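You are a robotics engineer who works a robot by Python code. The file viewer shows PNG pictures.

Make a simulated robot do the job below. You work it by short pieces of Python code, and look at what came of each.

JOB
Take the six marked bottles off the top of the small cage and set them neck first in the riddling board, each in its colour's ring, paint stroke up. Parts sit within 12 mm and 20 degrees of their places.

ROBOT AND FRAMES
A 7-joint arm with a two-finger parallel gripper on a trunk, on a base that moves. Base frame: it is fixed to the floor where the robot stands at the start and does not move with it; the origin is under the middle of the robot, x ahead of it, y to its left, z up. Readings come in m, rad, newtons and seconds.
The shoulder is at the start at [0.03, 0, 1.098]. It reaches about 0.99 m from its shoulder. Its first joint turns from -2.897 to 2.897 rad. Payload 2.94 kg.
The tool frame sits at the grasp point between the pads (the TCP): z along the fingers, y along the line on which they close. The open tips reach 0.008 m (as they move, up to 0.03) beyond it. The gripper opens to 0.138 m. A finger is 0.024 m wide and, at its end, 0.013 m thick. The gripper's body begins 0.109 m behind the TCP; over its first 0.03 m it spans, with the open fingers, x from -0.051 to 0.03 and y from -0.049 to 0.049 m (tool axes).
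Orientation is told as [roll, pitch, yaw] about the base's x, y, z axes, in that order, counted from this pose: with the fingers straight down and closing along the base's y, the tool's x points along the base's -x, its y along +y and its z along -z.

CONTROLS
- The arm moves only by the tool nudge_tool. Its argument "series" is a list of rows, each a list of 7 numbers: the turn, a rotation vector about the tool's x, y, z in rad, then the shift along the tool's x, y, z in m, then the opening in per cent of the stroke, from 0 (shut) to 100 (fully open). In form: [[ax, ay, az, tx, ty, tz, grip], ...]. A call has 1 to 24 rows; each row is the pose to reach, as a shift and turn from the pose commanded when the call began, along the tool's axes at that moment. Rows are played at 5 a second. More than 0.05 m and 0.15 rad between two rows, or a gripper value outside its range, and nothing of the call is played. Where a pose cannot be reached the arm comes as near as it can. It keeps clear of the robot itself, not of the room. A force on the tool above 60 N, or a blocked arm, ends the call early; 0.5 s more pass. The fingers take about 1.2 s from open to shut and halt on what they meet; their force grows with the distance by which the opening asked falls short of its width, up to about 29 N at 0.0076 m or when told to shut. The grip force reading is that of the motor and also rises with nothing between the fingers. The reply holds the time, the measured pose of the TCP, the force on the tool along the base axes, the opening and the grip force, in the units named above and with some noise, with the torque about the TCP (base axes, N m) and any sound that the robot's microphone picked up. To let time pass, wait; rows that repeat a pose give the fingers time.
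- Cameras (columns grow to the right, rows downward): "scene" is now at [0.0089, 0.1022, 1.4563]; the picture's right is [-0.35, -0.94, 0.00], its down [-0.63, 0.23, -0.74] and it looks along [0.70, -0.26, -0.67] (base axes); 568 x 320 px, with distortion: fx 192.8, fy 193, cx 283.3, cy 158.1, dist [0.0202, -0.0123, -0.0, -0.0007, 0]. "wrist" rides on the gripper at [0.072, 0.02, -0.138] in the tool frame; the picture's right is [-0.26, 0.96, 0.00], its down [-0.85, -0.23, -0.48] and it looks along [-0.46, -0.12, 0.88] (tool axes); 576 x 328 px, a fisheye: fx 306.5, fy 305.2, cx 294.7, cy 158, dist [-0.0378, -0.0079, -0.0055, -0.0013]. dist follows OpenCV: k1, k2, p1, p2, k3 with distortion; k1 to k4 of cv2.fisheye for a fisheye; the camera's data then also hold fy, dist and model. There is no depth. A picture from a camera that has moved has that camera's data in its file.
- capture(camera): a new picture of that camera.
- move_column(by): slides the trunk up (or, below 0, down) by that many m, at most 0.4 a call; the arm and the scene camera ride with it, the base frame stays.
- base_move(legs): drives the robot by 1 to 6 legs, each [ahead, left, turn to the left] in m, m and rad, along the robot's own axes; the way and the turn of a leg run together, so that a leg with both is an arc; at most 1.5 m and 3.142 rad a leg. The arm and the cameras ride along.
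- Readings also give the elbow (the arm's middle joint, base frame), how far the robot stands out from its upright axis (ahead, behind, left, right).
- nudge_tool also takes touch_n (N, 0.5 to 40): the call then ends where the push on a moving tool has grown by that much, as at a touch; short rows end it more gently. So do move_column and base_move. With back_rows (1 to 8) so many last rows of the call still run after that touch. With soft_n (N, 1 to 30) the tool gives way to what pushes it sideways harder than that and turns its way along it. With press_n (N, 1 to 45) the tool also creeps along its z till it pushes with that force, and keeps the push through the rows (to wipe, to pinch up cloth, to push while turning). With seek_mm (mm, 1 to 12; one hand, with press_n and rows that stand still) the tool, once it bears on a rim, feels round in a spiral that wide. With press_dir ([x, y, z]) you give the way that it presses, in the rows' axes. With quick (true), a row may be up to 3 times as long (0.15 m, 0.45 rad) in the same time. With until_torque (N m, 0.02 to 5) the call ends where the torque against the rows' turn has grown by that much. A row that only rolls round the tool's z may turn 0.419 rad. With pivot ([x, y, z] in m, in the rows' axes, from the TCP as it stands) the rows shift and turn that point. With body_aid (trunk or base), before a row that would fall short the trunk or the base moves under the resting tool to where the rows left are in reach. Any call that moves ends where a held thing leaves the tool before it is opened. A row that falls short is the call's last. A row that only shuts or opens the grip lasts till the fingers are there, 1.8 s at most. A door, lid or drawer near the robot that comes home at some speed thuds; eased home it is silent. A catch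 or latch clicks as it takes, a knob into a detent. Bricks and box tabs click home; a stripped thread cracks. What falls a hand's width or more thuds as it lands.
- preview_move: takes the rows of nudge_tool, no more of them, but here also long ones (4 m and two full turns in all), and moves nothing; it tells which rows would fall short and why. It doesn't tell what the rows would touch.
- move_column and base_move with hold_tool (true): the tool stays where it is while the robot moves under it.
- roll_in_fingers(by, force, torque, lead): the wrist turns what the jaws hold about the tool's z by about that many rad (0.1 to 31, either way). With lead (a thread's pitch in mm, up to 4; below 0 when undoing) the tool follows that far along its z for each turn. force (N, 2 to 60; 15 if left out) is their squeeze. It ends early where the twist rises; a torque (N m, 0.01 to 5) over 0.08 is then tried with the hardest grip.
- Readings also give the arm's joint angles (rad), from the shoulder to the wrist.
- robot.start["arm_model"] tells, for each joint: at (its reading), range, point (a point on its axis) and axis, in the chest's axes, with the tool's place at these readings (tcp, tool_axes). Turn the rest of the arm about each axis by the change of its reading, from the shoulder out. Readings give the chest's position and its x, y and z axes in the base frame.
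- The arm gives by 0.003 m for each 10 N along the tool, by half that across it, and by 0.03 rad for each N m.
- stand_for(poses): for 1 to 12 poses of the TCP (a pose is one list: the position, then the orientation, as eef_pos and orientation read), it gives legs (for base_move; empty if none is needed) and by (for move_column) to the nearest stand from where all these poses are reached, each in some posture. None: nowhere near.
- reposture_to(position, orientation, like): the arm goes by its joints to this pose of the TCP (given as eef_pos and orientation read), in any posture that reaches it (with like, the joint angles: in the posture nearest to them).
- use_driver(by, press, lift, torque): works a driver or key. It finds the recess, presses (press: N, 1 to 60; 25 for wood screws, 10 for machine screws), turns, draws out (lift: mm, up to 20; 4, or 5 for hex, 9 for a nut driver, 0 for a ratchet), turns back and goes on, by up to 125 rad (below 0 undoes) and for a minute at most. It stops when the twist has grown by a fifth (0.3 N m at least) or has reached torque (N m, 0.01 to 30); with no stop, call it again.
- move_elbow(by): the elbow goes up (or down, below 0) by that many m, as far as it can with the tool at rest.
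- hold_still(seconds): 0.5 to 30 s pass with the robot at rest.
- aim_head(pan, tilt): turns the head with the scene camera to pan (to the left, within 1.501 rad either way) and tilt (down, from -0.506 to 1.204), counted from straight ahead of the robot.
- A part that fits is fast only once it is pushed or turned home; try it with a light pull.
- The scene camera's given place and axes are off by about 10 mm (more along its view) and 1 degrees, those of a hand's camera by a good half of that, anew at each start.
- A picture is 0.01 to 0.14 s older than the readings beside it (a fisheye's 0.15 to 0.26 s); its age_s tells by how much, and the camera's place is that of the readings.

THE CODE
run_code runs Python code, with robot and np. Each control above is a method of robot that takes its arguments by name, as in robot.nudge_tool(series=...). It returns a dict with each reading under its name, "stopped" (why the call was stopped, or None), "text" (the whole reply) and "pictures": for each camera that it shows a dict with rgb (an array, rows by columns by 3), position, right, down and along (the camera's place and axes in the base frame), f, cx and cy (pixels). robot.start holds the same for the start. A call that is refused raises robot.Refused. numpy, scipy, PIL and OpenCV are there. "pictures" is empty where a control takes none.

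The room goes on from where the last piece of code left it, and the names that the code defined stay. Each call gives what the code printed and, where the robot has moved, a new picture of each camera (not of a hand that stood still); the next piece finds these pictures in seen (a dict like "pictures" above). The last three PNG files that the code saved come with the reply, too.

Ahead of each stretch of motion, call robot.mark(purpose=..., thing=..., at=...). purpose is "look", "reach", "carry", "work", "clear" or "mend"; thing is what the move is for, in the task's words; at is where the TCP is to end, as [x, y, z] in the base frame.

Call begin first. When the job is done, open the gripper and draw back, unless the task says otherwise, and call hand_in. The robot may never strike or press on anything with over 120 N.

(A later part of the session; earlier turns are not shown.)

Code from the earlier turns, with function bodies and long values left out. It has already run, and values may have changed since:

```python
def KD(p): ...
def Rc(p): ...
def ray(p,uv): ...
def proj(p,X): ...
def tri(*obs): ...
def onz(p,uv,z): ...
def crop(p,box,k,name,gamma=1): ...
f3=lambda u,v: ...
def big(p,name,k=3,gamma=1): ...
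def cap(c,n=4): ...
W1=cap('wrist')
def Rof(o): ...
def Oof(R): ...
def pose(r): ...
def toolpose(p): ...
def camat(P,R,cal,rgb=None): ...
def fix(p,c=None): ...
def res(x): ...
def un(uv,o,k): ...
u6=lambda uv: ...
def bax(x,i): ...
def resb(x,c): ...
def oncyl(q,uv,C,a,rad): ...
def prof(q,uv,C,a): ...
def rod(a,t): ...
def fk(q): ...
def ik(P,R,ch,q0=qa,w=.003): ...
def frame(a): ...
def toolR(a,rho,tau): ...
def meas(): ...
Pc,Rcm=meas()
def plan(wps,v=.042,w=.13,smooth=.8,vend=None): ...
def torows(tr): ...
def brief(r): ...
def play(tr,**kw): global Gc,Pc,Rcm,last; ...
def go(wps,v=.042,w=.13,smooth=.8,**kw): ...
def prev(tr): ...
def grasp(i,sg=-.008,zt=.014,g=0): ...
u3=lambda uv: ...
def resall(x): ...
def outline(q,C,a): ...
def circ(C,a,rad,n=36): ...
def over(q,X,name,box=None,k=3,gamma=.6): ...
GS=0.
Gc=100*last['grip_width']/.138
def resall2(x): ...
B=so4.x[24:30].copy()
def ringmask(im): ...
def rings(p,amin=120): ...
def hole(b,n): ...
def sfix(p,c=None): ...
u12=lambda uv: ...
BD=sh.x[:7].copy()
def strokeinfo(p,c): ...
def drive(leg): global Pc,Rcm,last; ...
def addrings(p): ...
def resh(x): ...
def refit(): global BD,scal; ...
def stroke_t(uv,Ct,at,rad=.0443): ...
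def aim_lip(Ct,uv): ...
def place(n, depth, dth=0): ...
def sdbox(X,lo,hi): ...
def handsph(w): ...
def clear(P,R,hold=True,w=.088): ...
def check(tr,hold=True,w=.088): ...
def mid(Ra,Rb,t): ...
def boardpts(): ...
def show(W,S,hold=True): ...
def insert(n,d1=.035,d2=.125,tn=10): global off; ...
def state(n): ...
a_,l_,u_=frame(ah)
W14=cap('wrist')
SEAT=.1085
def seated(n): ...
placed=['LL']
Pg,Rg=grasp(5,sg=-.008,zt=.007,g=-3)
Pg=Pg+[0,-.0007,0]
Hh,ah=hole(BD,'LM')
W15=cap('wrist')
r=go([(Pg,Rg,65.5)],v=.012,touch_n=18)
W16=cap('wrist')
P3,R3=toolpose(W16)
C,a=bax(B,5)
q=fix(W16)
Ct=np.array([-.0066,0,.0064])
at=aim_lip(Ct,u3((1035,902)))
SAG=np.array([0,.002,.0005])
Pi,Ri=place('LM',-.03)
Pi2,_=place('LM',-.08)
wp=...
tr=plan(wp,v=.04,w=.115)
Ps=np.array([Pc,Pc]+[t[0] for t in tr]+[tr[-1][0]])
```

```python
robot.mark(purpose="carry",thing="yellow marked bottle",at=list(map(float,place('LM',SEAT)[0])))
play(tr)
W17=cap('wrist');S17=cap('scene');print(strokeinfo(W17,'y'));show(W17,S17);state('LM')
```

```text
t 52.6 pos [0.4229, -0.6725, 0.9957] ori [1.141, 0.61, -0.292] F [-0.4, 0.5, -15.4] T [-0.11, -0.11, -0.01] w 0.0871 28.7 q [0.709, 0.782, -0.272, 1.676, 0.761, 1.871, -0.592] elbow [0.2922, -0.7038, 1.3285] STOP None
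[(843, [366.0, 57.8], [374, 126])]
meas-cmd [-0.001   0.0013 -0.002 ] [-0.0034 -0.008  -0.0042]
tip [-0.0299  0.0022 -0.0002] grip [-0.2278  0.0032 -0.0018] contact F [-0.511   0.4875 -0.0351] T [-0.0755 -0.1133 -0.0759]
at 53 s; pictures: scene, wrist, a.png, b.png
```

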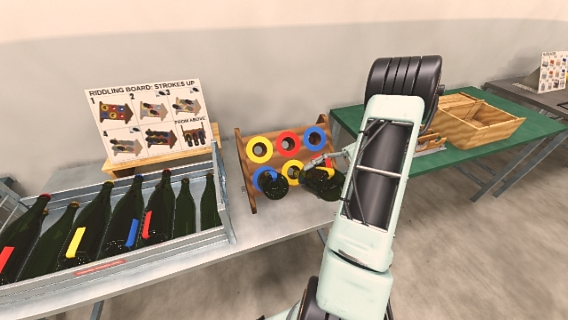

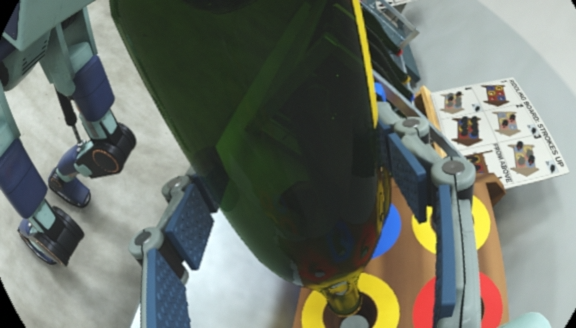

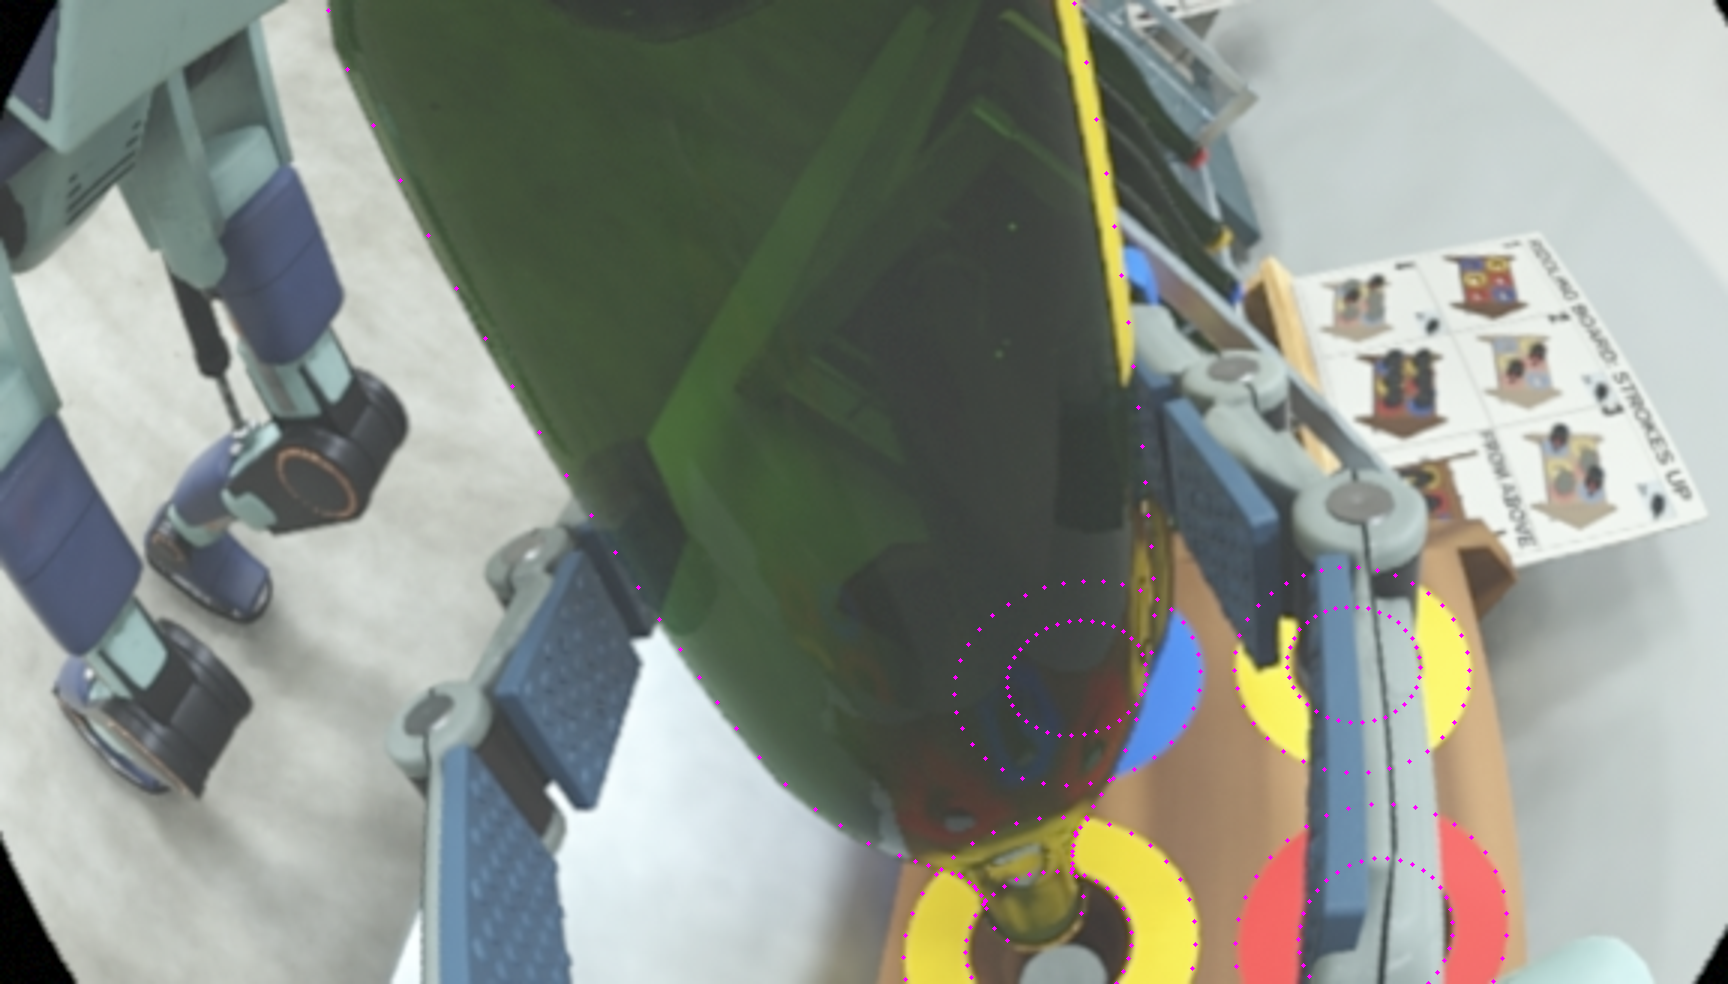

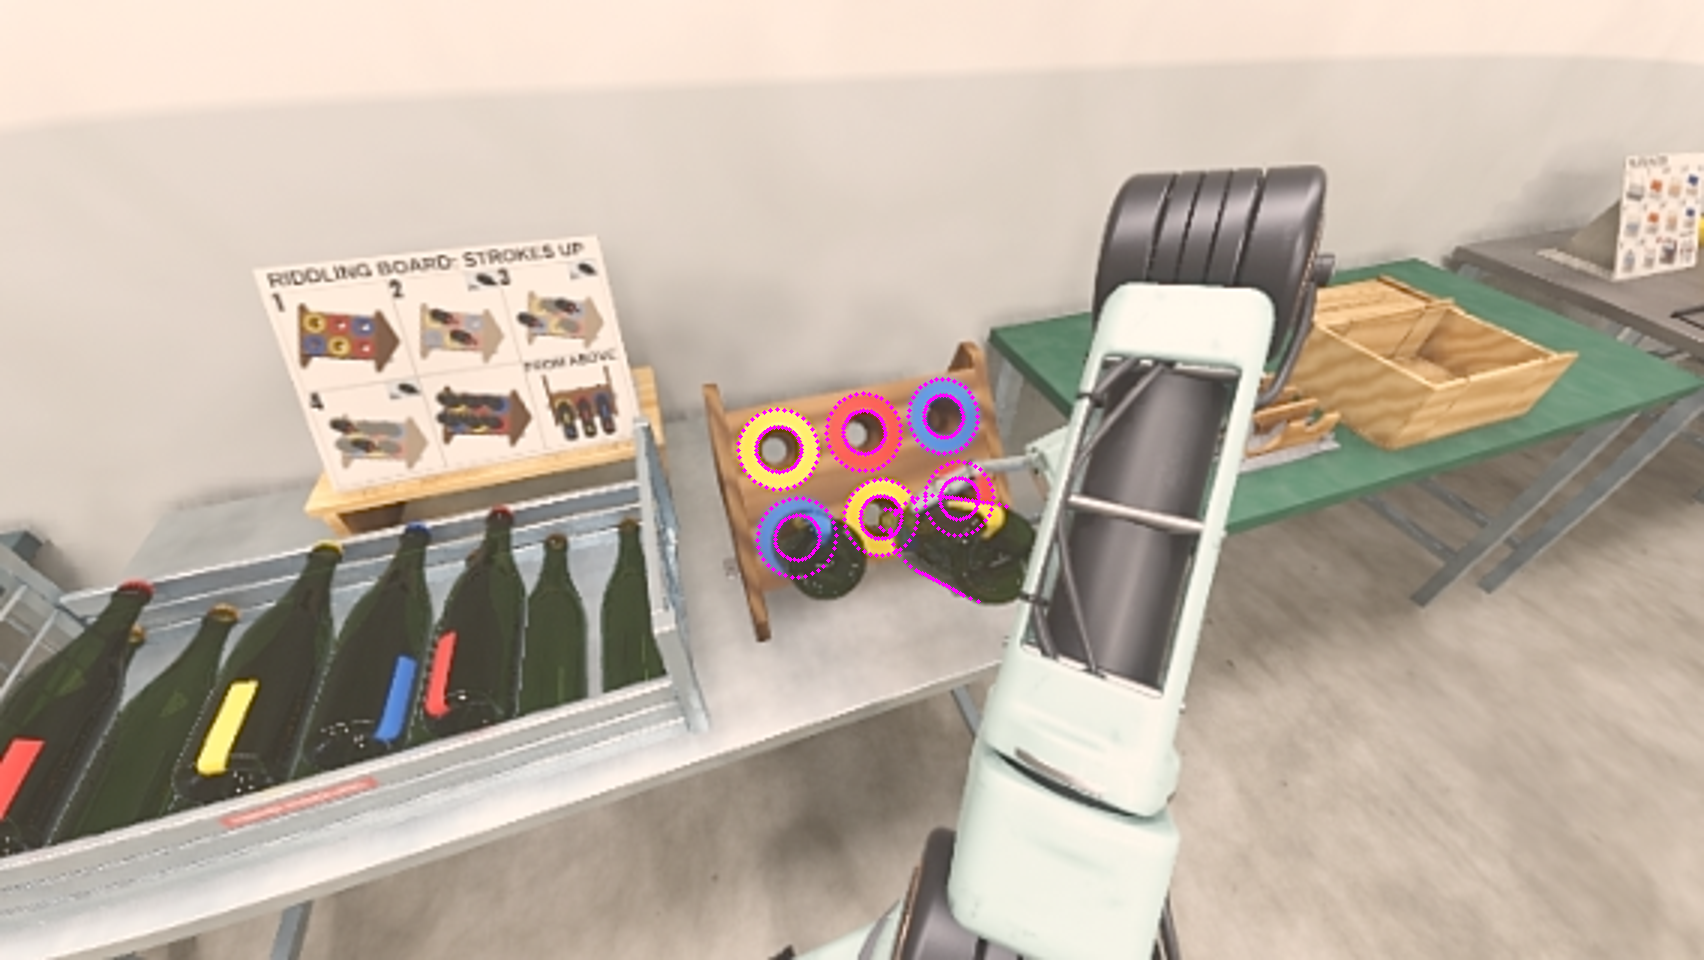

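```python
def insert(n,d1=.085,d2=.1135,tn=20,extra=0):
    global off
    Pm,Rm=meas();k=Ct+.13*at;off=(Pc+Rcm@k)-(Pm+Rm@k)+extra;P1_,R1_=place(n,d1);P2_,_=place(n,d2)
    t1=plan([(P1_+off,R1_,GS)],v=.018);pv=robot.preview_move(series=torows(t1+[(P2_+off,R1_,GS)]))['text']
    if 'every row is in reach' not in pv:print(pv);return
    r=play(t1)
    if r['stopped']:return
    N=int(np.ceil((d2-d1)/.005));play([(P1_+off+(P2_-P1_)*(i+1)/N,R1_,GS) for i in range(N)],touch_n=tn)
    state(n)
insert('LM')
W18=cap('wrist');print(strokeinfo(W18,'y'));q=fix(W18);over(q,np.r_[boardpts(),outline(q,*seated('LM'))],'a.png',gamma=.7)
```

```text
t 54.7 pos [0.5115, -0.6799, 0.9215] ori [1.141, 0.61, -0.29] F [-0.6, -0.1, -16.7] T [-0.08, -0.05, 0.0] w 0.0871 28.2 q [0.705, 1.044, -0.143, 1.363, 0.848, 1.815, -0.454] elbow [0.3347, -0.7305, 1.2496] STOP None
t 56.2 pos [0.533, -0.6802, 0.9048] ori [1.144, 0.61, -0.286] F [-1.1, 0.3, -12.7] T [-0.03, -0.03, 0.09] w 0.0871 28.5 q [0.695, 1.114, -0.126, 1.267, 0.871, 1.815, -0.415] elbow [0.3469, -0.7332, 1.2256] STOP None
tip [ 0.1127 -0.0018  0.0023] grip [-0.0853 -0.0009  0.0003] contact F [-2.7717  0.2662  1.5959] T [-0.0799 -0.0309  0.0506]
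[(796, [366.1, 57.8], [374, 125])]
at 56 s; pictures: scene, wrist, a.png
```

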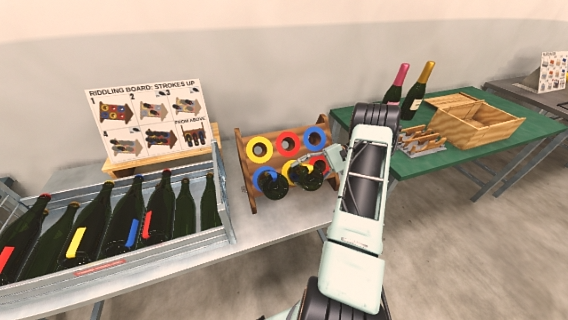

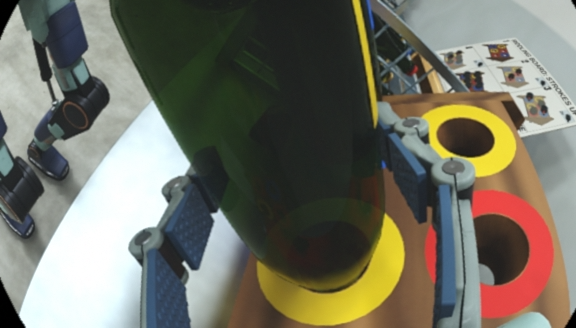

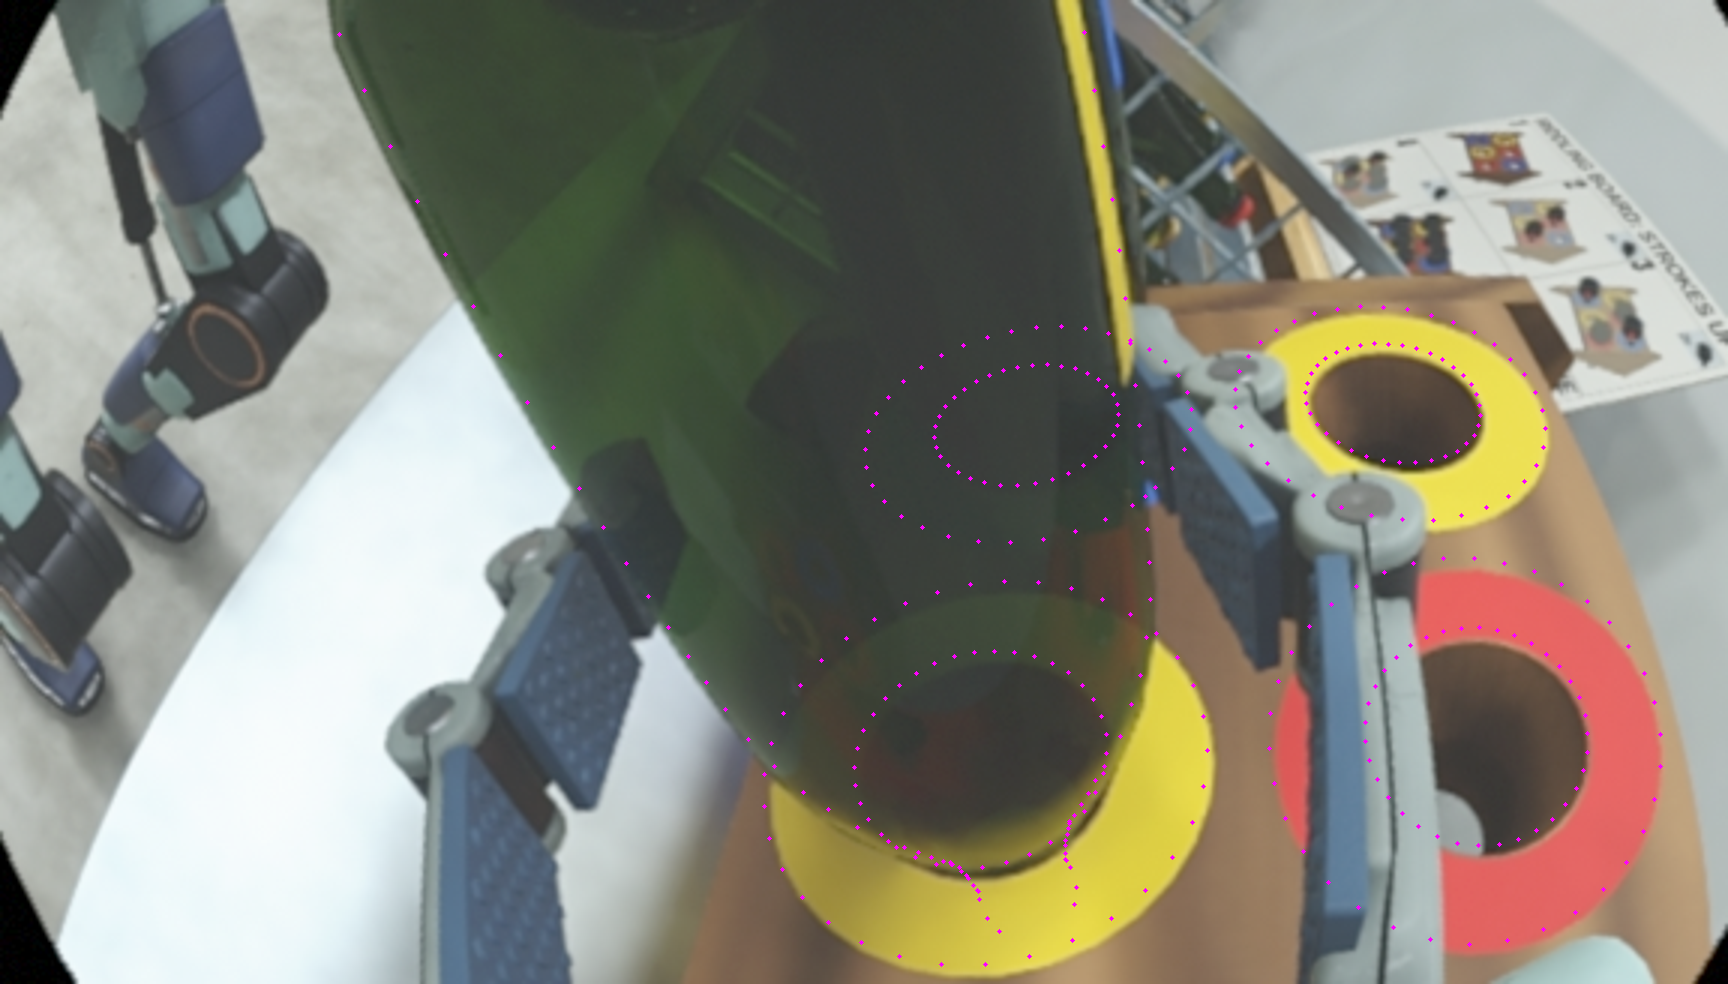

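```python
def axial(): return -(np.array(last['ft_force'])+[0,0,15.7])@ah
def home_release(n,thing,c,g=76):
    if axial()<9:
        d=min(.005,(14-axial())/2600)
        robot.mark(purpose="work",thing=thing,at=list(map(float,Pc+ah*d)))
        play([(Pc+ah*d*.6-u_*.0005,Rcm,GS),(Pc+ah*d-u_*.001,Rcm,GS)]);state(n)
    if axial()<8: print('not home');return False
    robot.mark(purpose="clear",thing=thing,at=list(map(float,Pc-Rcm[:,2]*.09)))
    play([(Pc,Rcm,g)])
    W=cap('wrist');print(strokeinfo(W,c));q=fix(W);over(q,np.r_[boardpts(),outline(q,*seated(n))],'a.png',gamma=.7);placed.append(n);REL[n]=W;return True
REL={'LL':W14}
home_release('LM',"yellow marked bottle",'y')
Pg,Rg=grasp(4,sg=-.008,zt=.008,g=-3);Pg=Pg+[0,.0003,0]
tr=plan([(Pc-Rcm[:,2]*.10,Rcm,76),(np.array([.56,-.765,1.04]),mid(Rcm,Rg,.2),76),(np.array([.55,-.64,1.10]),mid(Rcm,Rg,.5),72),(np.array([.56,-.28,1.05]),mid(Rcm,Rg,.97),65.5),(Pg-Rg[:,2]*.13,Rg,65.5),(Pg-Rg[:,2]*.066,Rg,65.5)],v=.044,w=.13);check(tr,False,.104);prev(tr)
print([round(clear(P,R,False,.104)['hLM'],3) for P,R,g in tr[:10]])
Hh,ah=hole(BD,'LR');print(ik(Hh-ah*.085,toolR(ah,-29,12),np.array(last['chest position']),np.array(last['joint angles'])))
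```

```text
t 56.8 pos [0.5331, -0.6806, 0.9048] ori [1.147, 0.608, -0.284] F [-8.1, 0.8, -3.6] T [-0.03, -0.02, 0.05] w 0.0871 28.6 q [0.695, 1.122, -0.126, 1.253, 0.871, 1.82, -0.41] elbow [0.3472, -0.7381, 1.2222] STOP None
tip [ 0.1123 -0.0005  0.0011] grip [-0.0857 -0.0006 -0.0005] contact F [-13.9833   0.5518   4.1015] T [-0.0546 -0.0209  0.0196]
t 59.4 pos [0.5335, -0.6799, 0.9041] ori [1.147, 0.615, -0.282] F [-0.9, 0.5, 0.8] T [0.01, 0.02, 0.02] w 0.105 0.1 q [0.696, 1.124, -0.122, 1.253, 0.869, 1.822, -0.41] elbow [0.3472, -0.7381, 1.2222] STOP None
[(796, [365.9, 58.1], [374, 125])]
23 rows {'hcageR': (0.064, 16), 'hboard': (0.065, 0), 'hcheek': (0.05, 0), 'hLL': (0.055, 11), 'hLM': (0.008, 0), 'hc': (0.026, 22)}
every row is in reach
[np.float64(0.008), np.float64(0.017), np.float64(0.036), np.float64(0.047), np.float64(0.054), np.float64(0.057), np.float64(0.051), np.float64(0.049), np.float64(0.054), np.float64(0.064)]
(array([ 0.5312,  1.2105, -0.3491,  0.7249,  0.4371,  1.8988, -0.5105]), np.float64(6.356007696833704e-05))
at 59 s; pictures: scene, wrist, a.png
```

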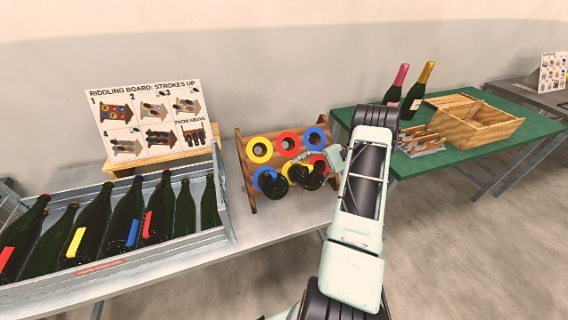

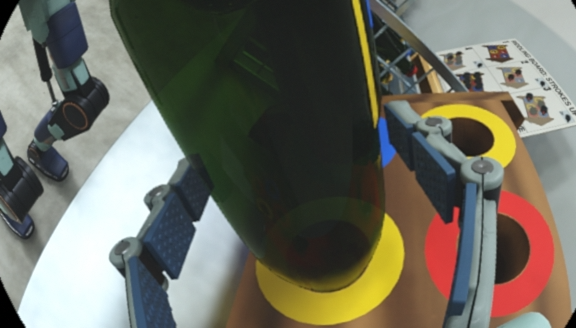

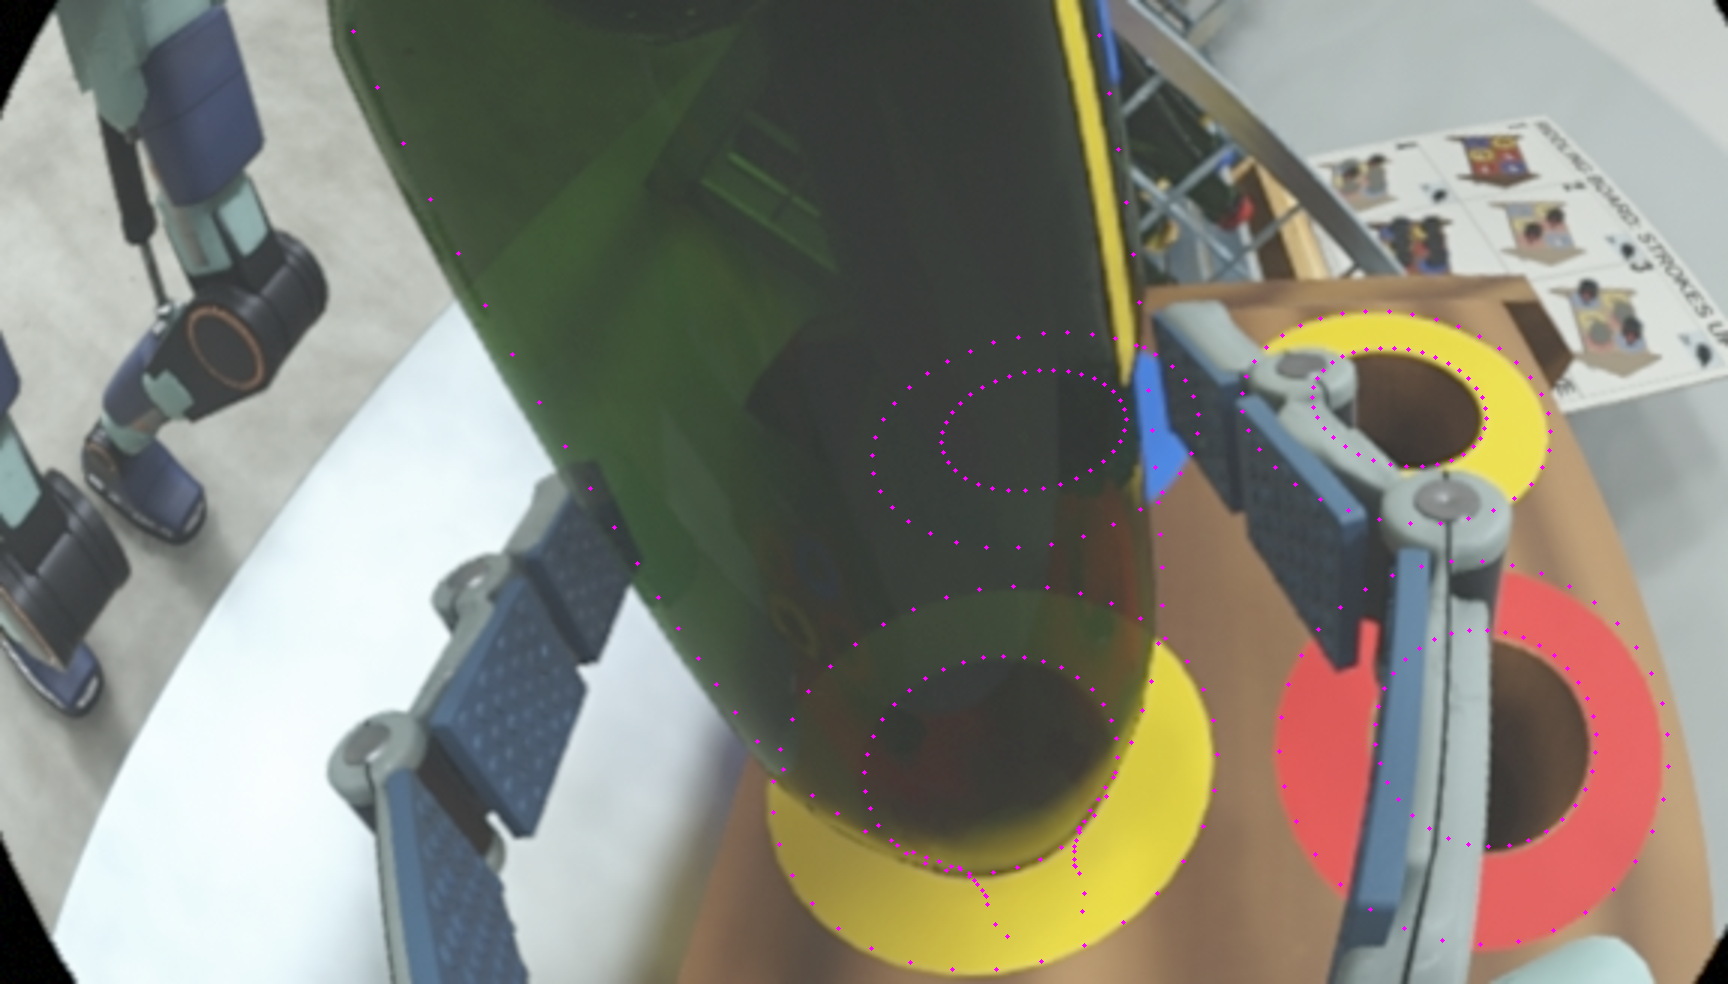

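```python
TAU=15;SEAT=.11
Pg,Rg=grasp(4,sg=-.008,zt=.008,g=-3);Pg=Pg+[0,.0003,0]
tr=plan([(Pc-Rcm[:,2]*.10,Rcm,76),(np.array([.56,-.765,1.04]),mid(Rcm,Rg,.2),76),(np.array([.55,-.64,1.10]),mid(Rcm,Rg,.5),72),(np.array([.555,-.28,1.05]),mid(Rcm,Rg,.97),65.5),(Pg-Rg[:,2]*.13,Rg,65.5),(Pg-Rg[:,2]*.066,Rg,65.5)],v=.044,w=.13);check(tr,False,.104)
robot.mark(purpose="reach",thing="red marked bottle",at=list(map(float,Pg)))
play(tr)
W19=cap('wrist');q=fix(W19);over(q,np.concatenate([outline(q,*bax(B,i)) for i in (3,4)]),'a.png');print(meas()[0]-Pc,np.array(last['eef_pos'])-Pc)
```

```text
23 rows {'hcageR': (0.064, 16), 'hboard': (0.065, 0), 'hcheek': (0.05, 0), 'hLL': (0.054, 11), 'hLM': (0.009, 0), 'hc': (0.025, 22)}
t 64.5 pos [0.5682, -0.1681, 0.9139] ori [0.055, -0.266, -0.05] F [0.9, 0.2, 1.1] T [0.01, 0.0, -0.04] w 0.0907 0.0 q [-0.564, 0.616, 0.173, 1.651, -0.382, 0.679, 1.012] elbow [0.2849, -0.3801, 1.3705] STOP None
[-0.0005 -0.0007 -0.0034] [ 0.0001 -0.0027 -0.005 ]
at 64 s; pictures: scene, wrist, a.png
```

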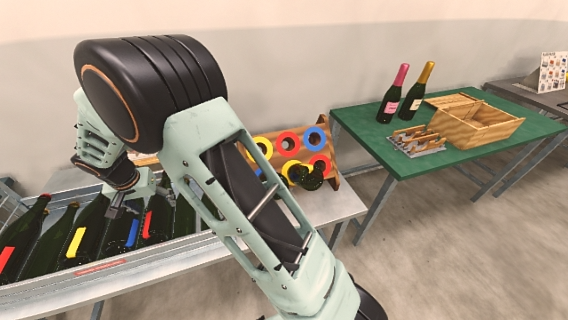

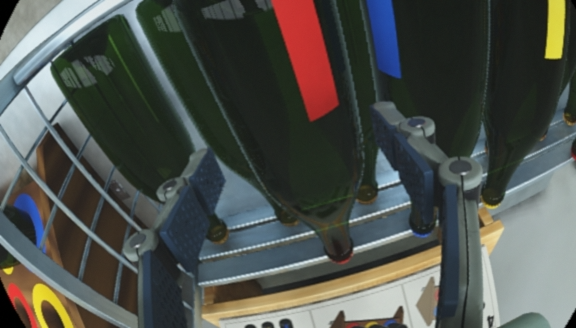

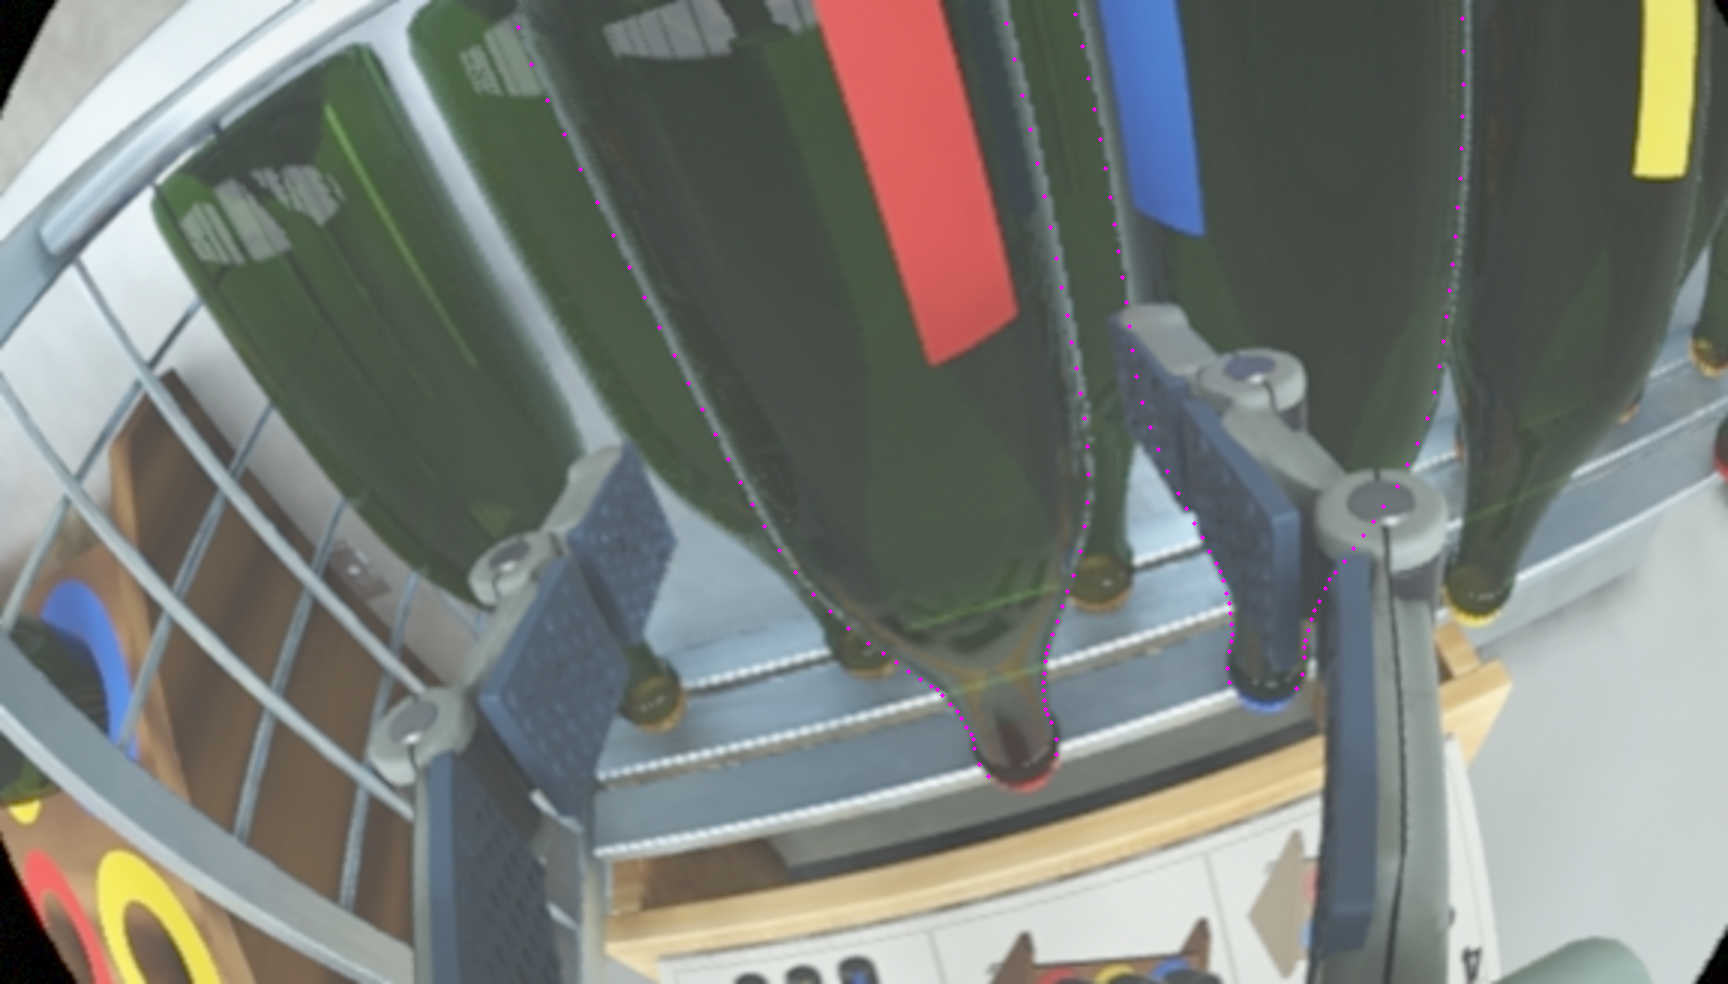

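```python
def descend(i,c,corr,nb):
    global Ct,at
    r=go([(Pg+corr,Rg,Gc)],v=.012,touch_n=18)
    if not r['stopped']: play([(Pc,Rcm,GS)])
    W=cap('wrist');P3,R3=toolpose(W);C,a=bax(B,i);Ct=(C-P3)@R3;at=R3.T@a;print(Ct,at,strokeinfo(W,c))
    q=fix(W);over(q,np.concatenate([outline(q,*bax(B,j)) for j in nb]),'a.png');return W
W20=descend(4,'r',[0,.0012,.0015],(3,4))
```

```text
t 67.5 pos [0.5862, -0.1623, 0.8541] ori [0.06, -0.266, -0.05] F [-1.2, -0.9, 0.2] T [0.03, 0.01, 0.0] w 0.0907 0.1 q [-0.579, 0.752, 0.134, 1.606, -0.408, 0.585, 1.03] elbow [0.313, -0.3624, 1.338] STOP None
t 68.4 pos [0.5863, -0.1624, 0.8545] ori [0.052, -0.266, -0.048] F [-0.4, -0.2, 1.8] T [-0.01, 0.29, 0.13] w 0.0867 28.1 q [-0.583, 0.754, 0.133, 1.599, -0.41, 0.595, 1.028] elbow [0.314, -0.363, 1.3346] STOP None
[-0.0079  0.0008  0.0096] [-0.9648  0.0041  0.2628] [(11267, [309.9, 80.5], [315, 184])]
at 68 s; pictures: scene, wrist, a.png
```

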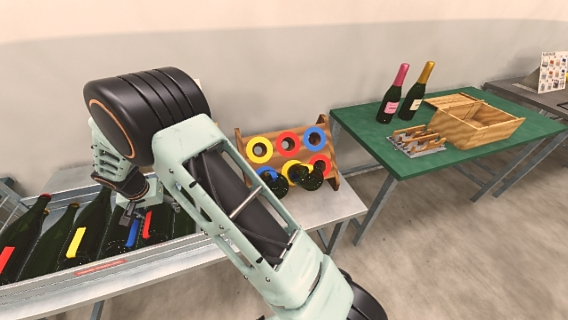

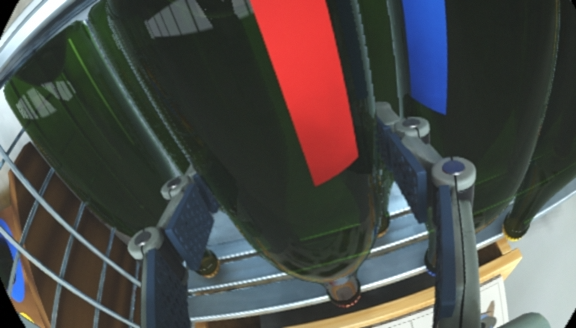

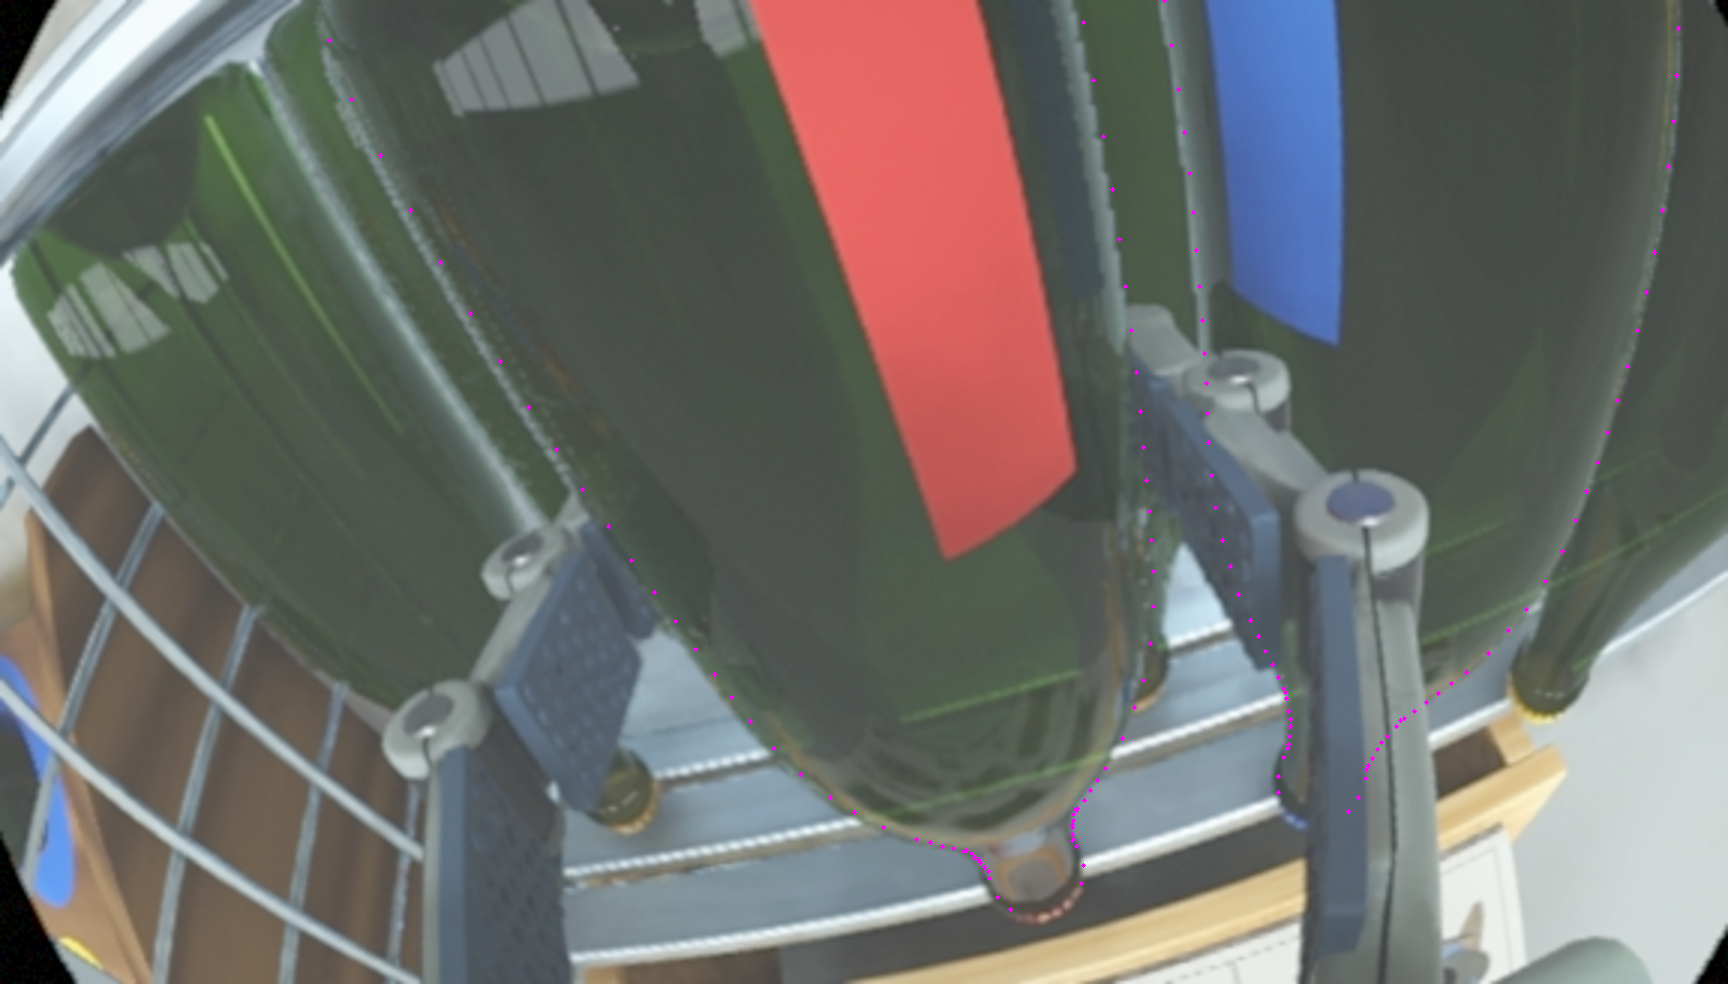

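```python
Ct=np.array([-.008,0,.009]);at=aim_lip(Ct,u3((1035,873)));print(at)
e=[stroke_t(u3(uv),Ct,at) for uv in[(947,561),(1077,469)]];print(e);th=(e[0][1]+e[1][1])/2;incage=[0,2,3]
print('b3',[oncyl(fix(W19),u3(uv),*bax(B,3),.0443) for uv in[(1137,207),(1205,238)]])
SAG=np.array([0,.002,.001])
Pi,Ri=place('LR',-.03);Pi2,_=place('LR',-.08);print(Pi,Oof(Ri))
def reachable(tr):
    t=tr if len(tr)<=24 else [tr[i] for i in np.linspace(0,len(tr)-1,24).round().astype(int)]
    pv=robot.preview_move(series=torows(t))['text'];print(pv);return 'every row is in reach' in pv
def minclear(tr,hold=True,w=.088): return min(min(clear(P,R,hold,w).values()) for P,R,g in tr)
def noslip(Wa,c):
    a=max(strokeinfo(Wa,c));b=max(strokeinfo(cap('wrist'),c));print(a,b);return not last['stopped'] and abs(a[2][1]-b[2][1])<4
robot.mark(purpose="carry",thing="red marked bottle",at=list(map(float,place('LR',SEAT)[0])))
go([(Pc+[-.004,-.002,.07],Rcm,GS),(Pc+[-.02,-.02,.13],Rcm,GS)],v=.034)
tr=plan([(np.array([.53,-.28,1.07]),Rcm,GS),(np.array([.47,-.47,1.13]),mid(Rcm,Ri,.1),GS),(np.array([.42,-.73,1.125]),mid(Rcm,Ri,.6),GS),(Pi2+SAG,Ri,GS),(Pi+SAG,Ri,GS)],v=.04,w=.115);check(tr)
if noslip(W20,'r') and minclear(tr)>.02 and reachable(tr+[(*place('LR',.118),GS)]):
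    play(tr)
    W21=cap('wrist');S21=cap('scene');print(strokeinfo(W21,'r'));show(W21,S21);state('LR')
```

```text
[-0.9646  0.0059  0.2635]
[(-0.03133496355169569, 14.319550781123338), (-0.03145769240558942, 40.69357380622038)]
b3 [(np.float64(-0.0329), np.float64(-74.8)), (np.float64(-0.0317), np.float64(-50.7))]
[ 0.4219 -0.7981  1.0014] [ 0.4017  0.4552 -0.1722]
t 70.0 pos [0.5661, -0.1826, 0.9824] ori [0.049, -0.265, -0.047] F [0.6, -0.6, -15.5] T [0.01, -0.07, 0.01] w 0.0867 28.7 q [-0.529, 0.494, 0.194, 1.634, -0.321, 0.812, 0.927] elbow [0.2578, -0.4107, 1.3968] STOP None
22 rows {'hLM': (0.032, 21), 'bboard': (0.023, 21), 'bcheek': (0.054, 21), 'bLL': (0.061, 11), 'bLM': (0.032, 18)}
(11267, [309.9, 80.5], [315, 184]) (11261, [309.9, 80.4], [315, 184])
every row is in reach
t 75.7 pos [0.4214, -0.7958, 0.998] ori [0.399, 0.443, -0.174] F [-1.0, -0.6, -15.1] T [-0.05, -0.12, 0.03] w 0.0867 27.8 q [0.284, 0.831, -0.822, 1.363, 0.501, 1.784, -0.881] elbow [0.3542, -0.6175, 1.3221] STOP None
[(11157, [310.0, 80.4], [315, 184])]
meas-cmd [-0.0017  0.0018 -0.0049] [-0.0055 -0.0124 -0.0024]
tip [-0.0288  0.0026 -0.0015] grip [-0.2268  0.0037 -0.004 ] contact F [-1.1379 -0.6303 -0.1668] T [-0.0548 -0.1215 -0.0066]
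at 76 s; pictures: scene, wrist, a.png, b.png
```

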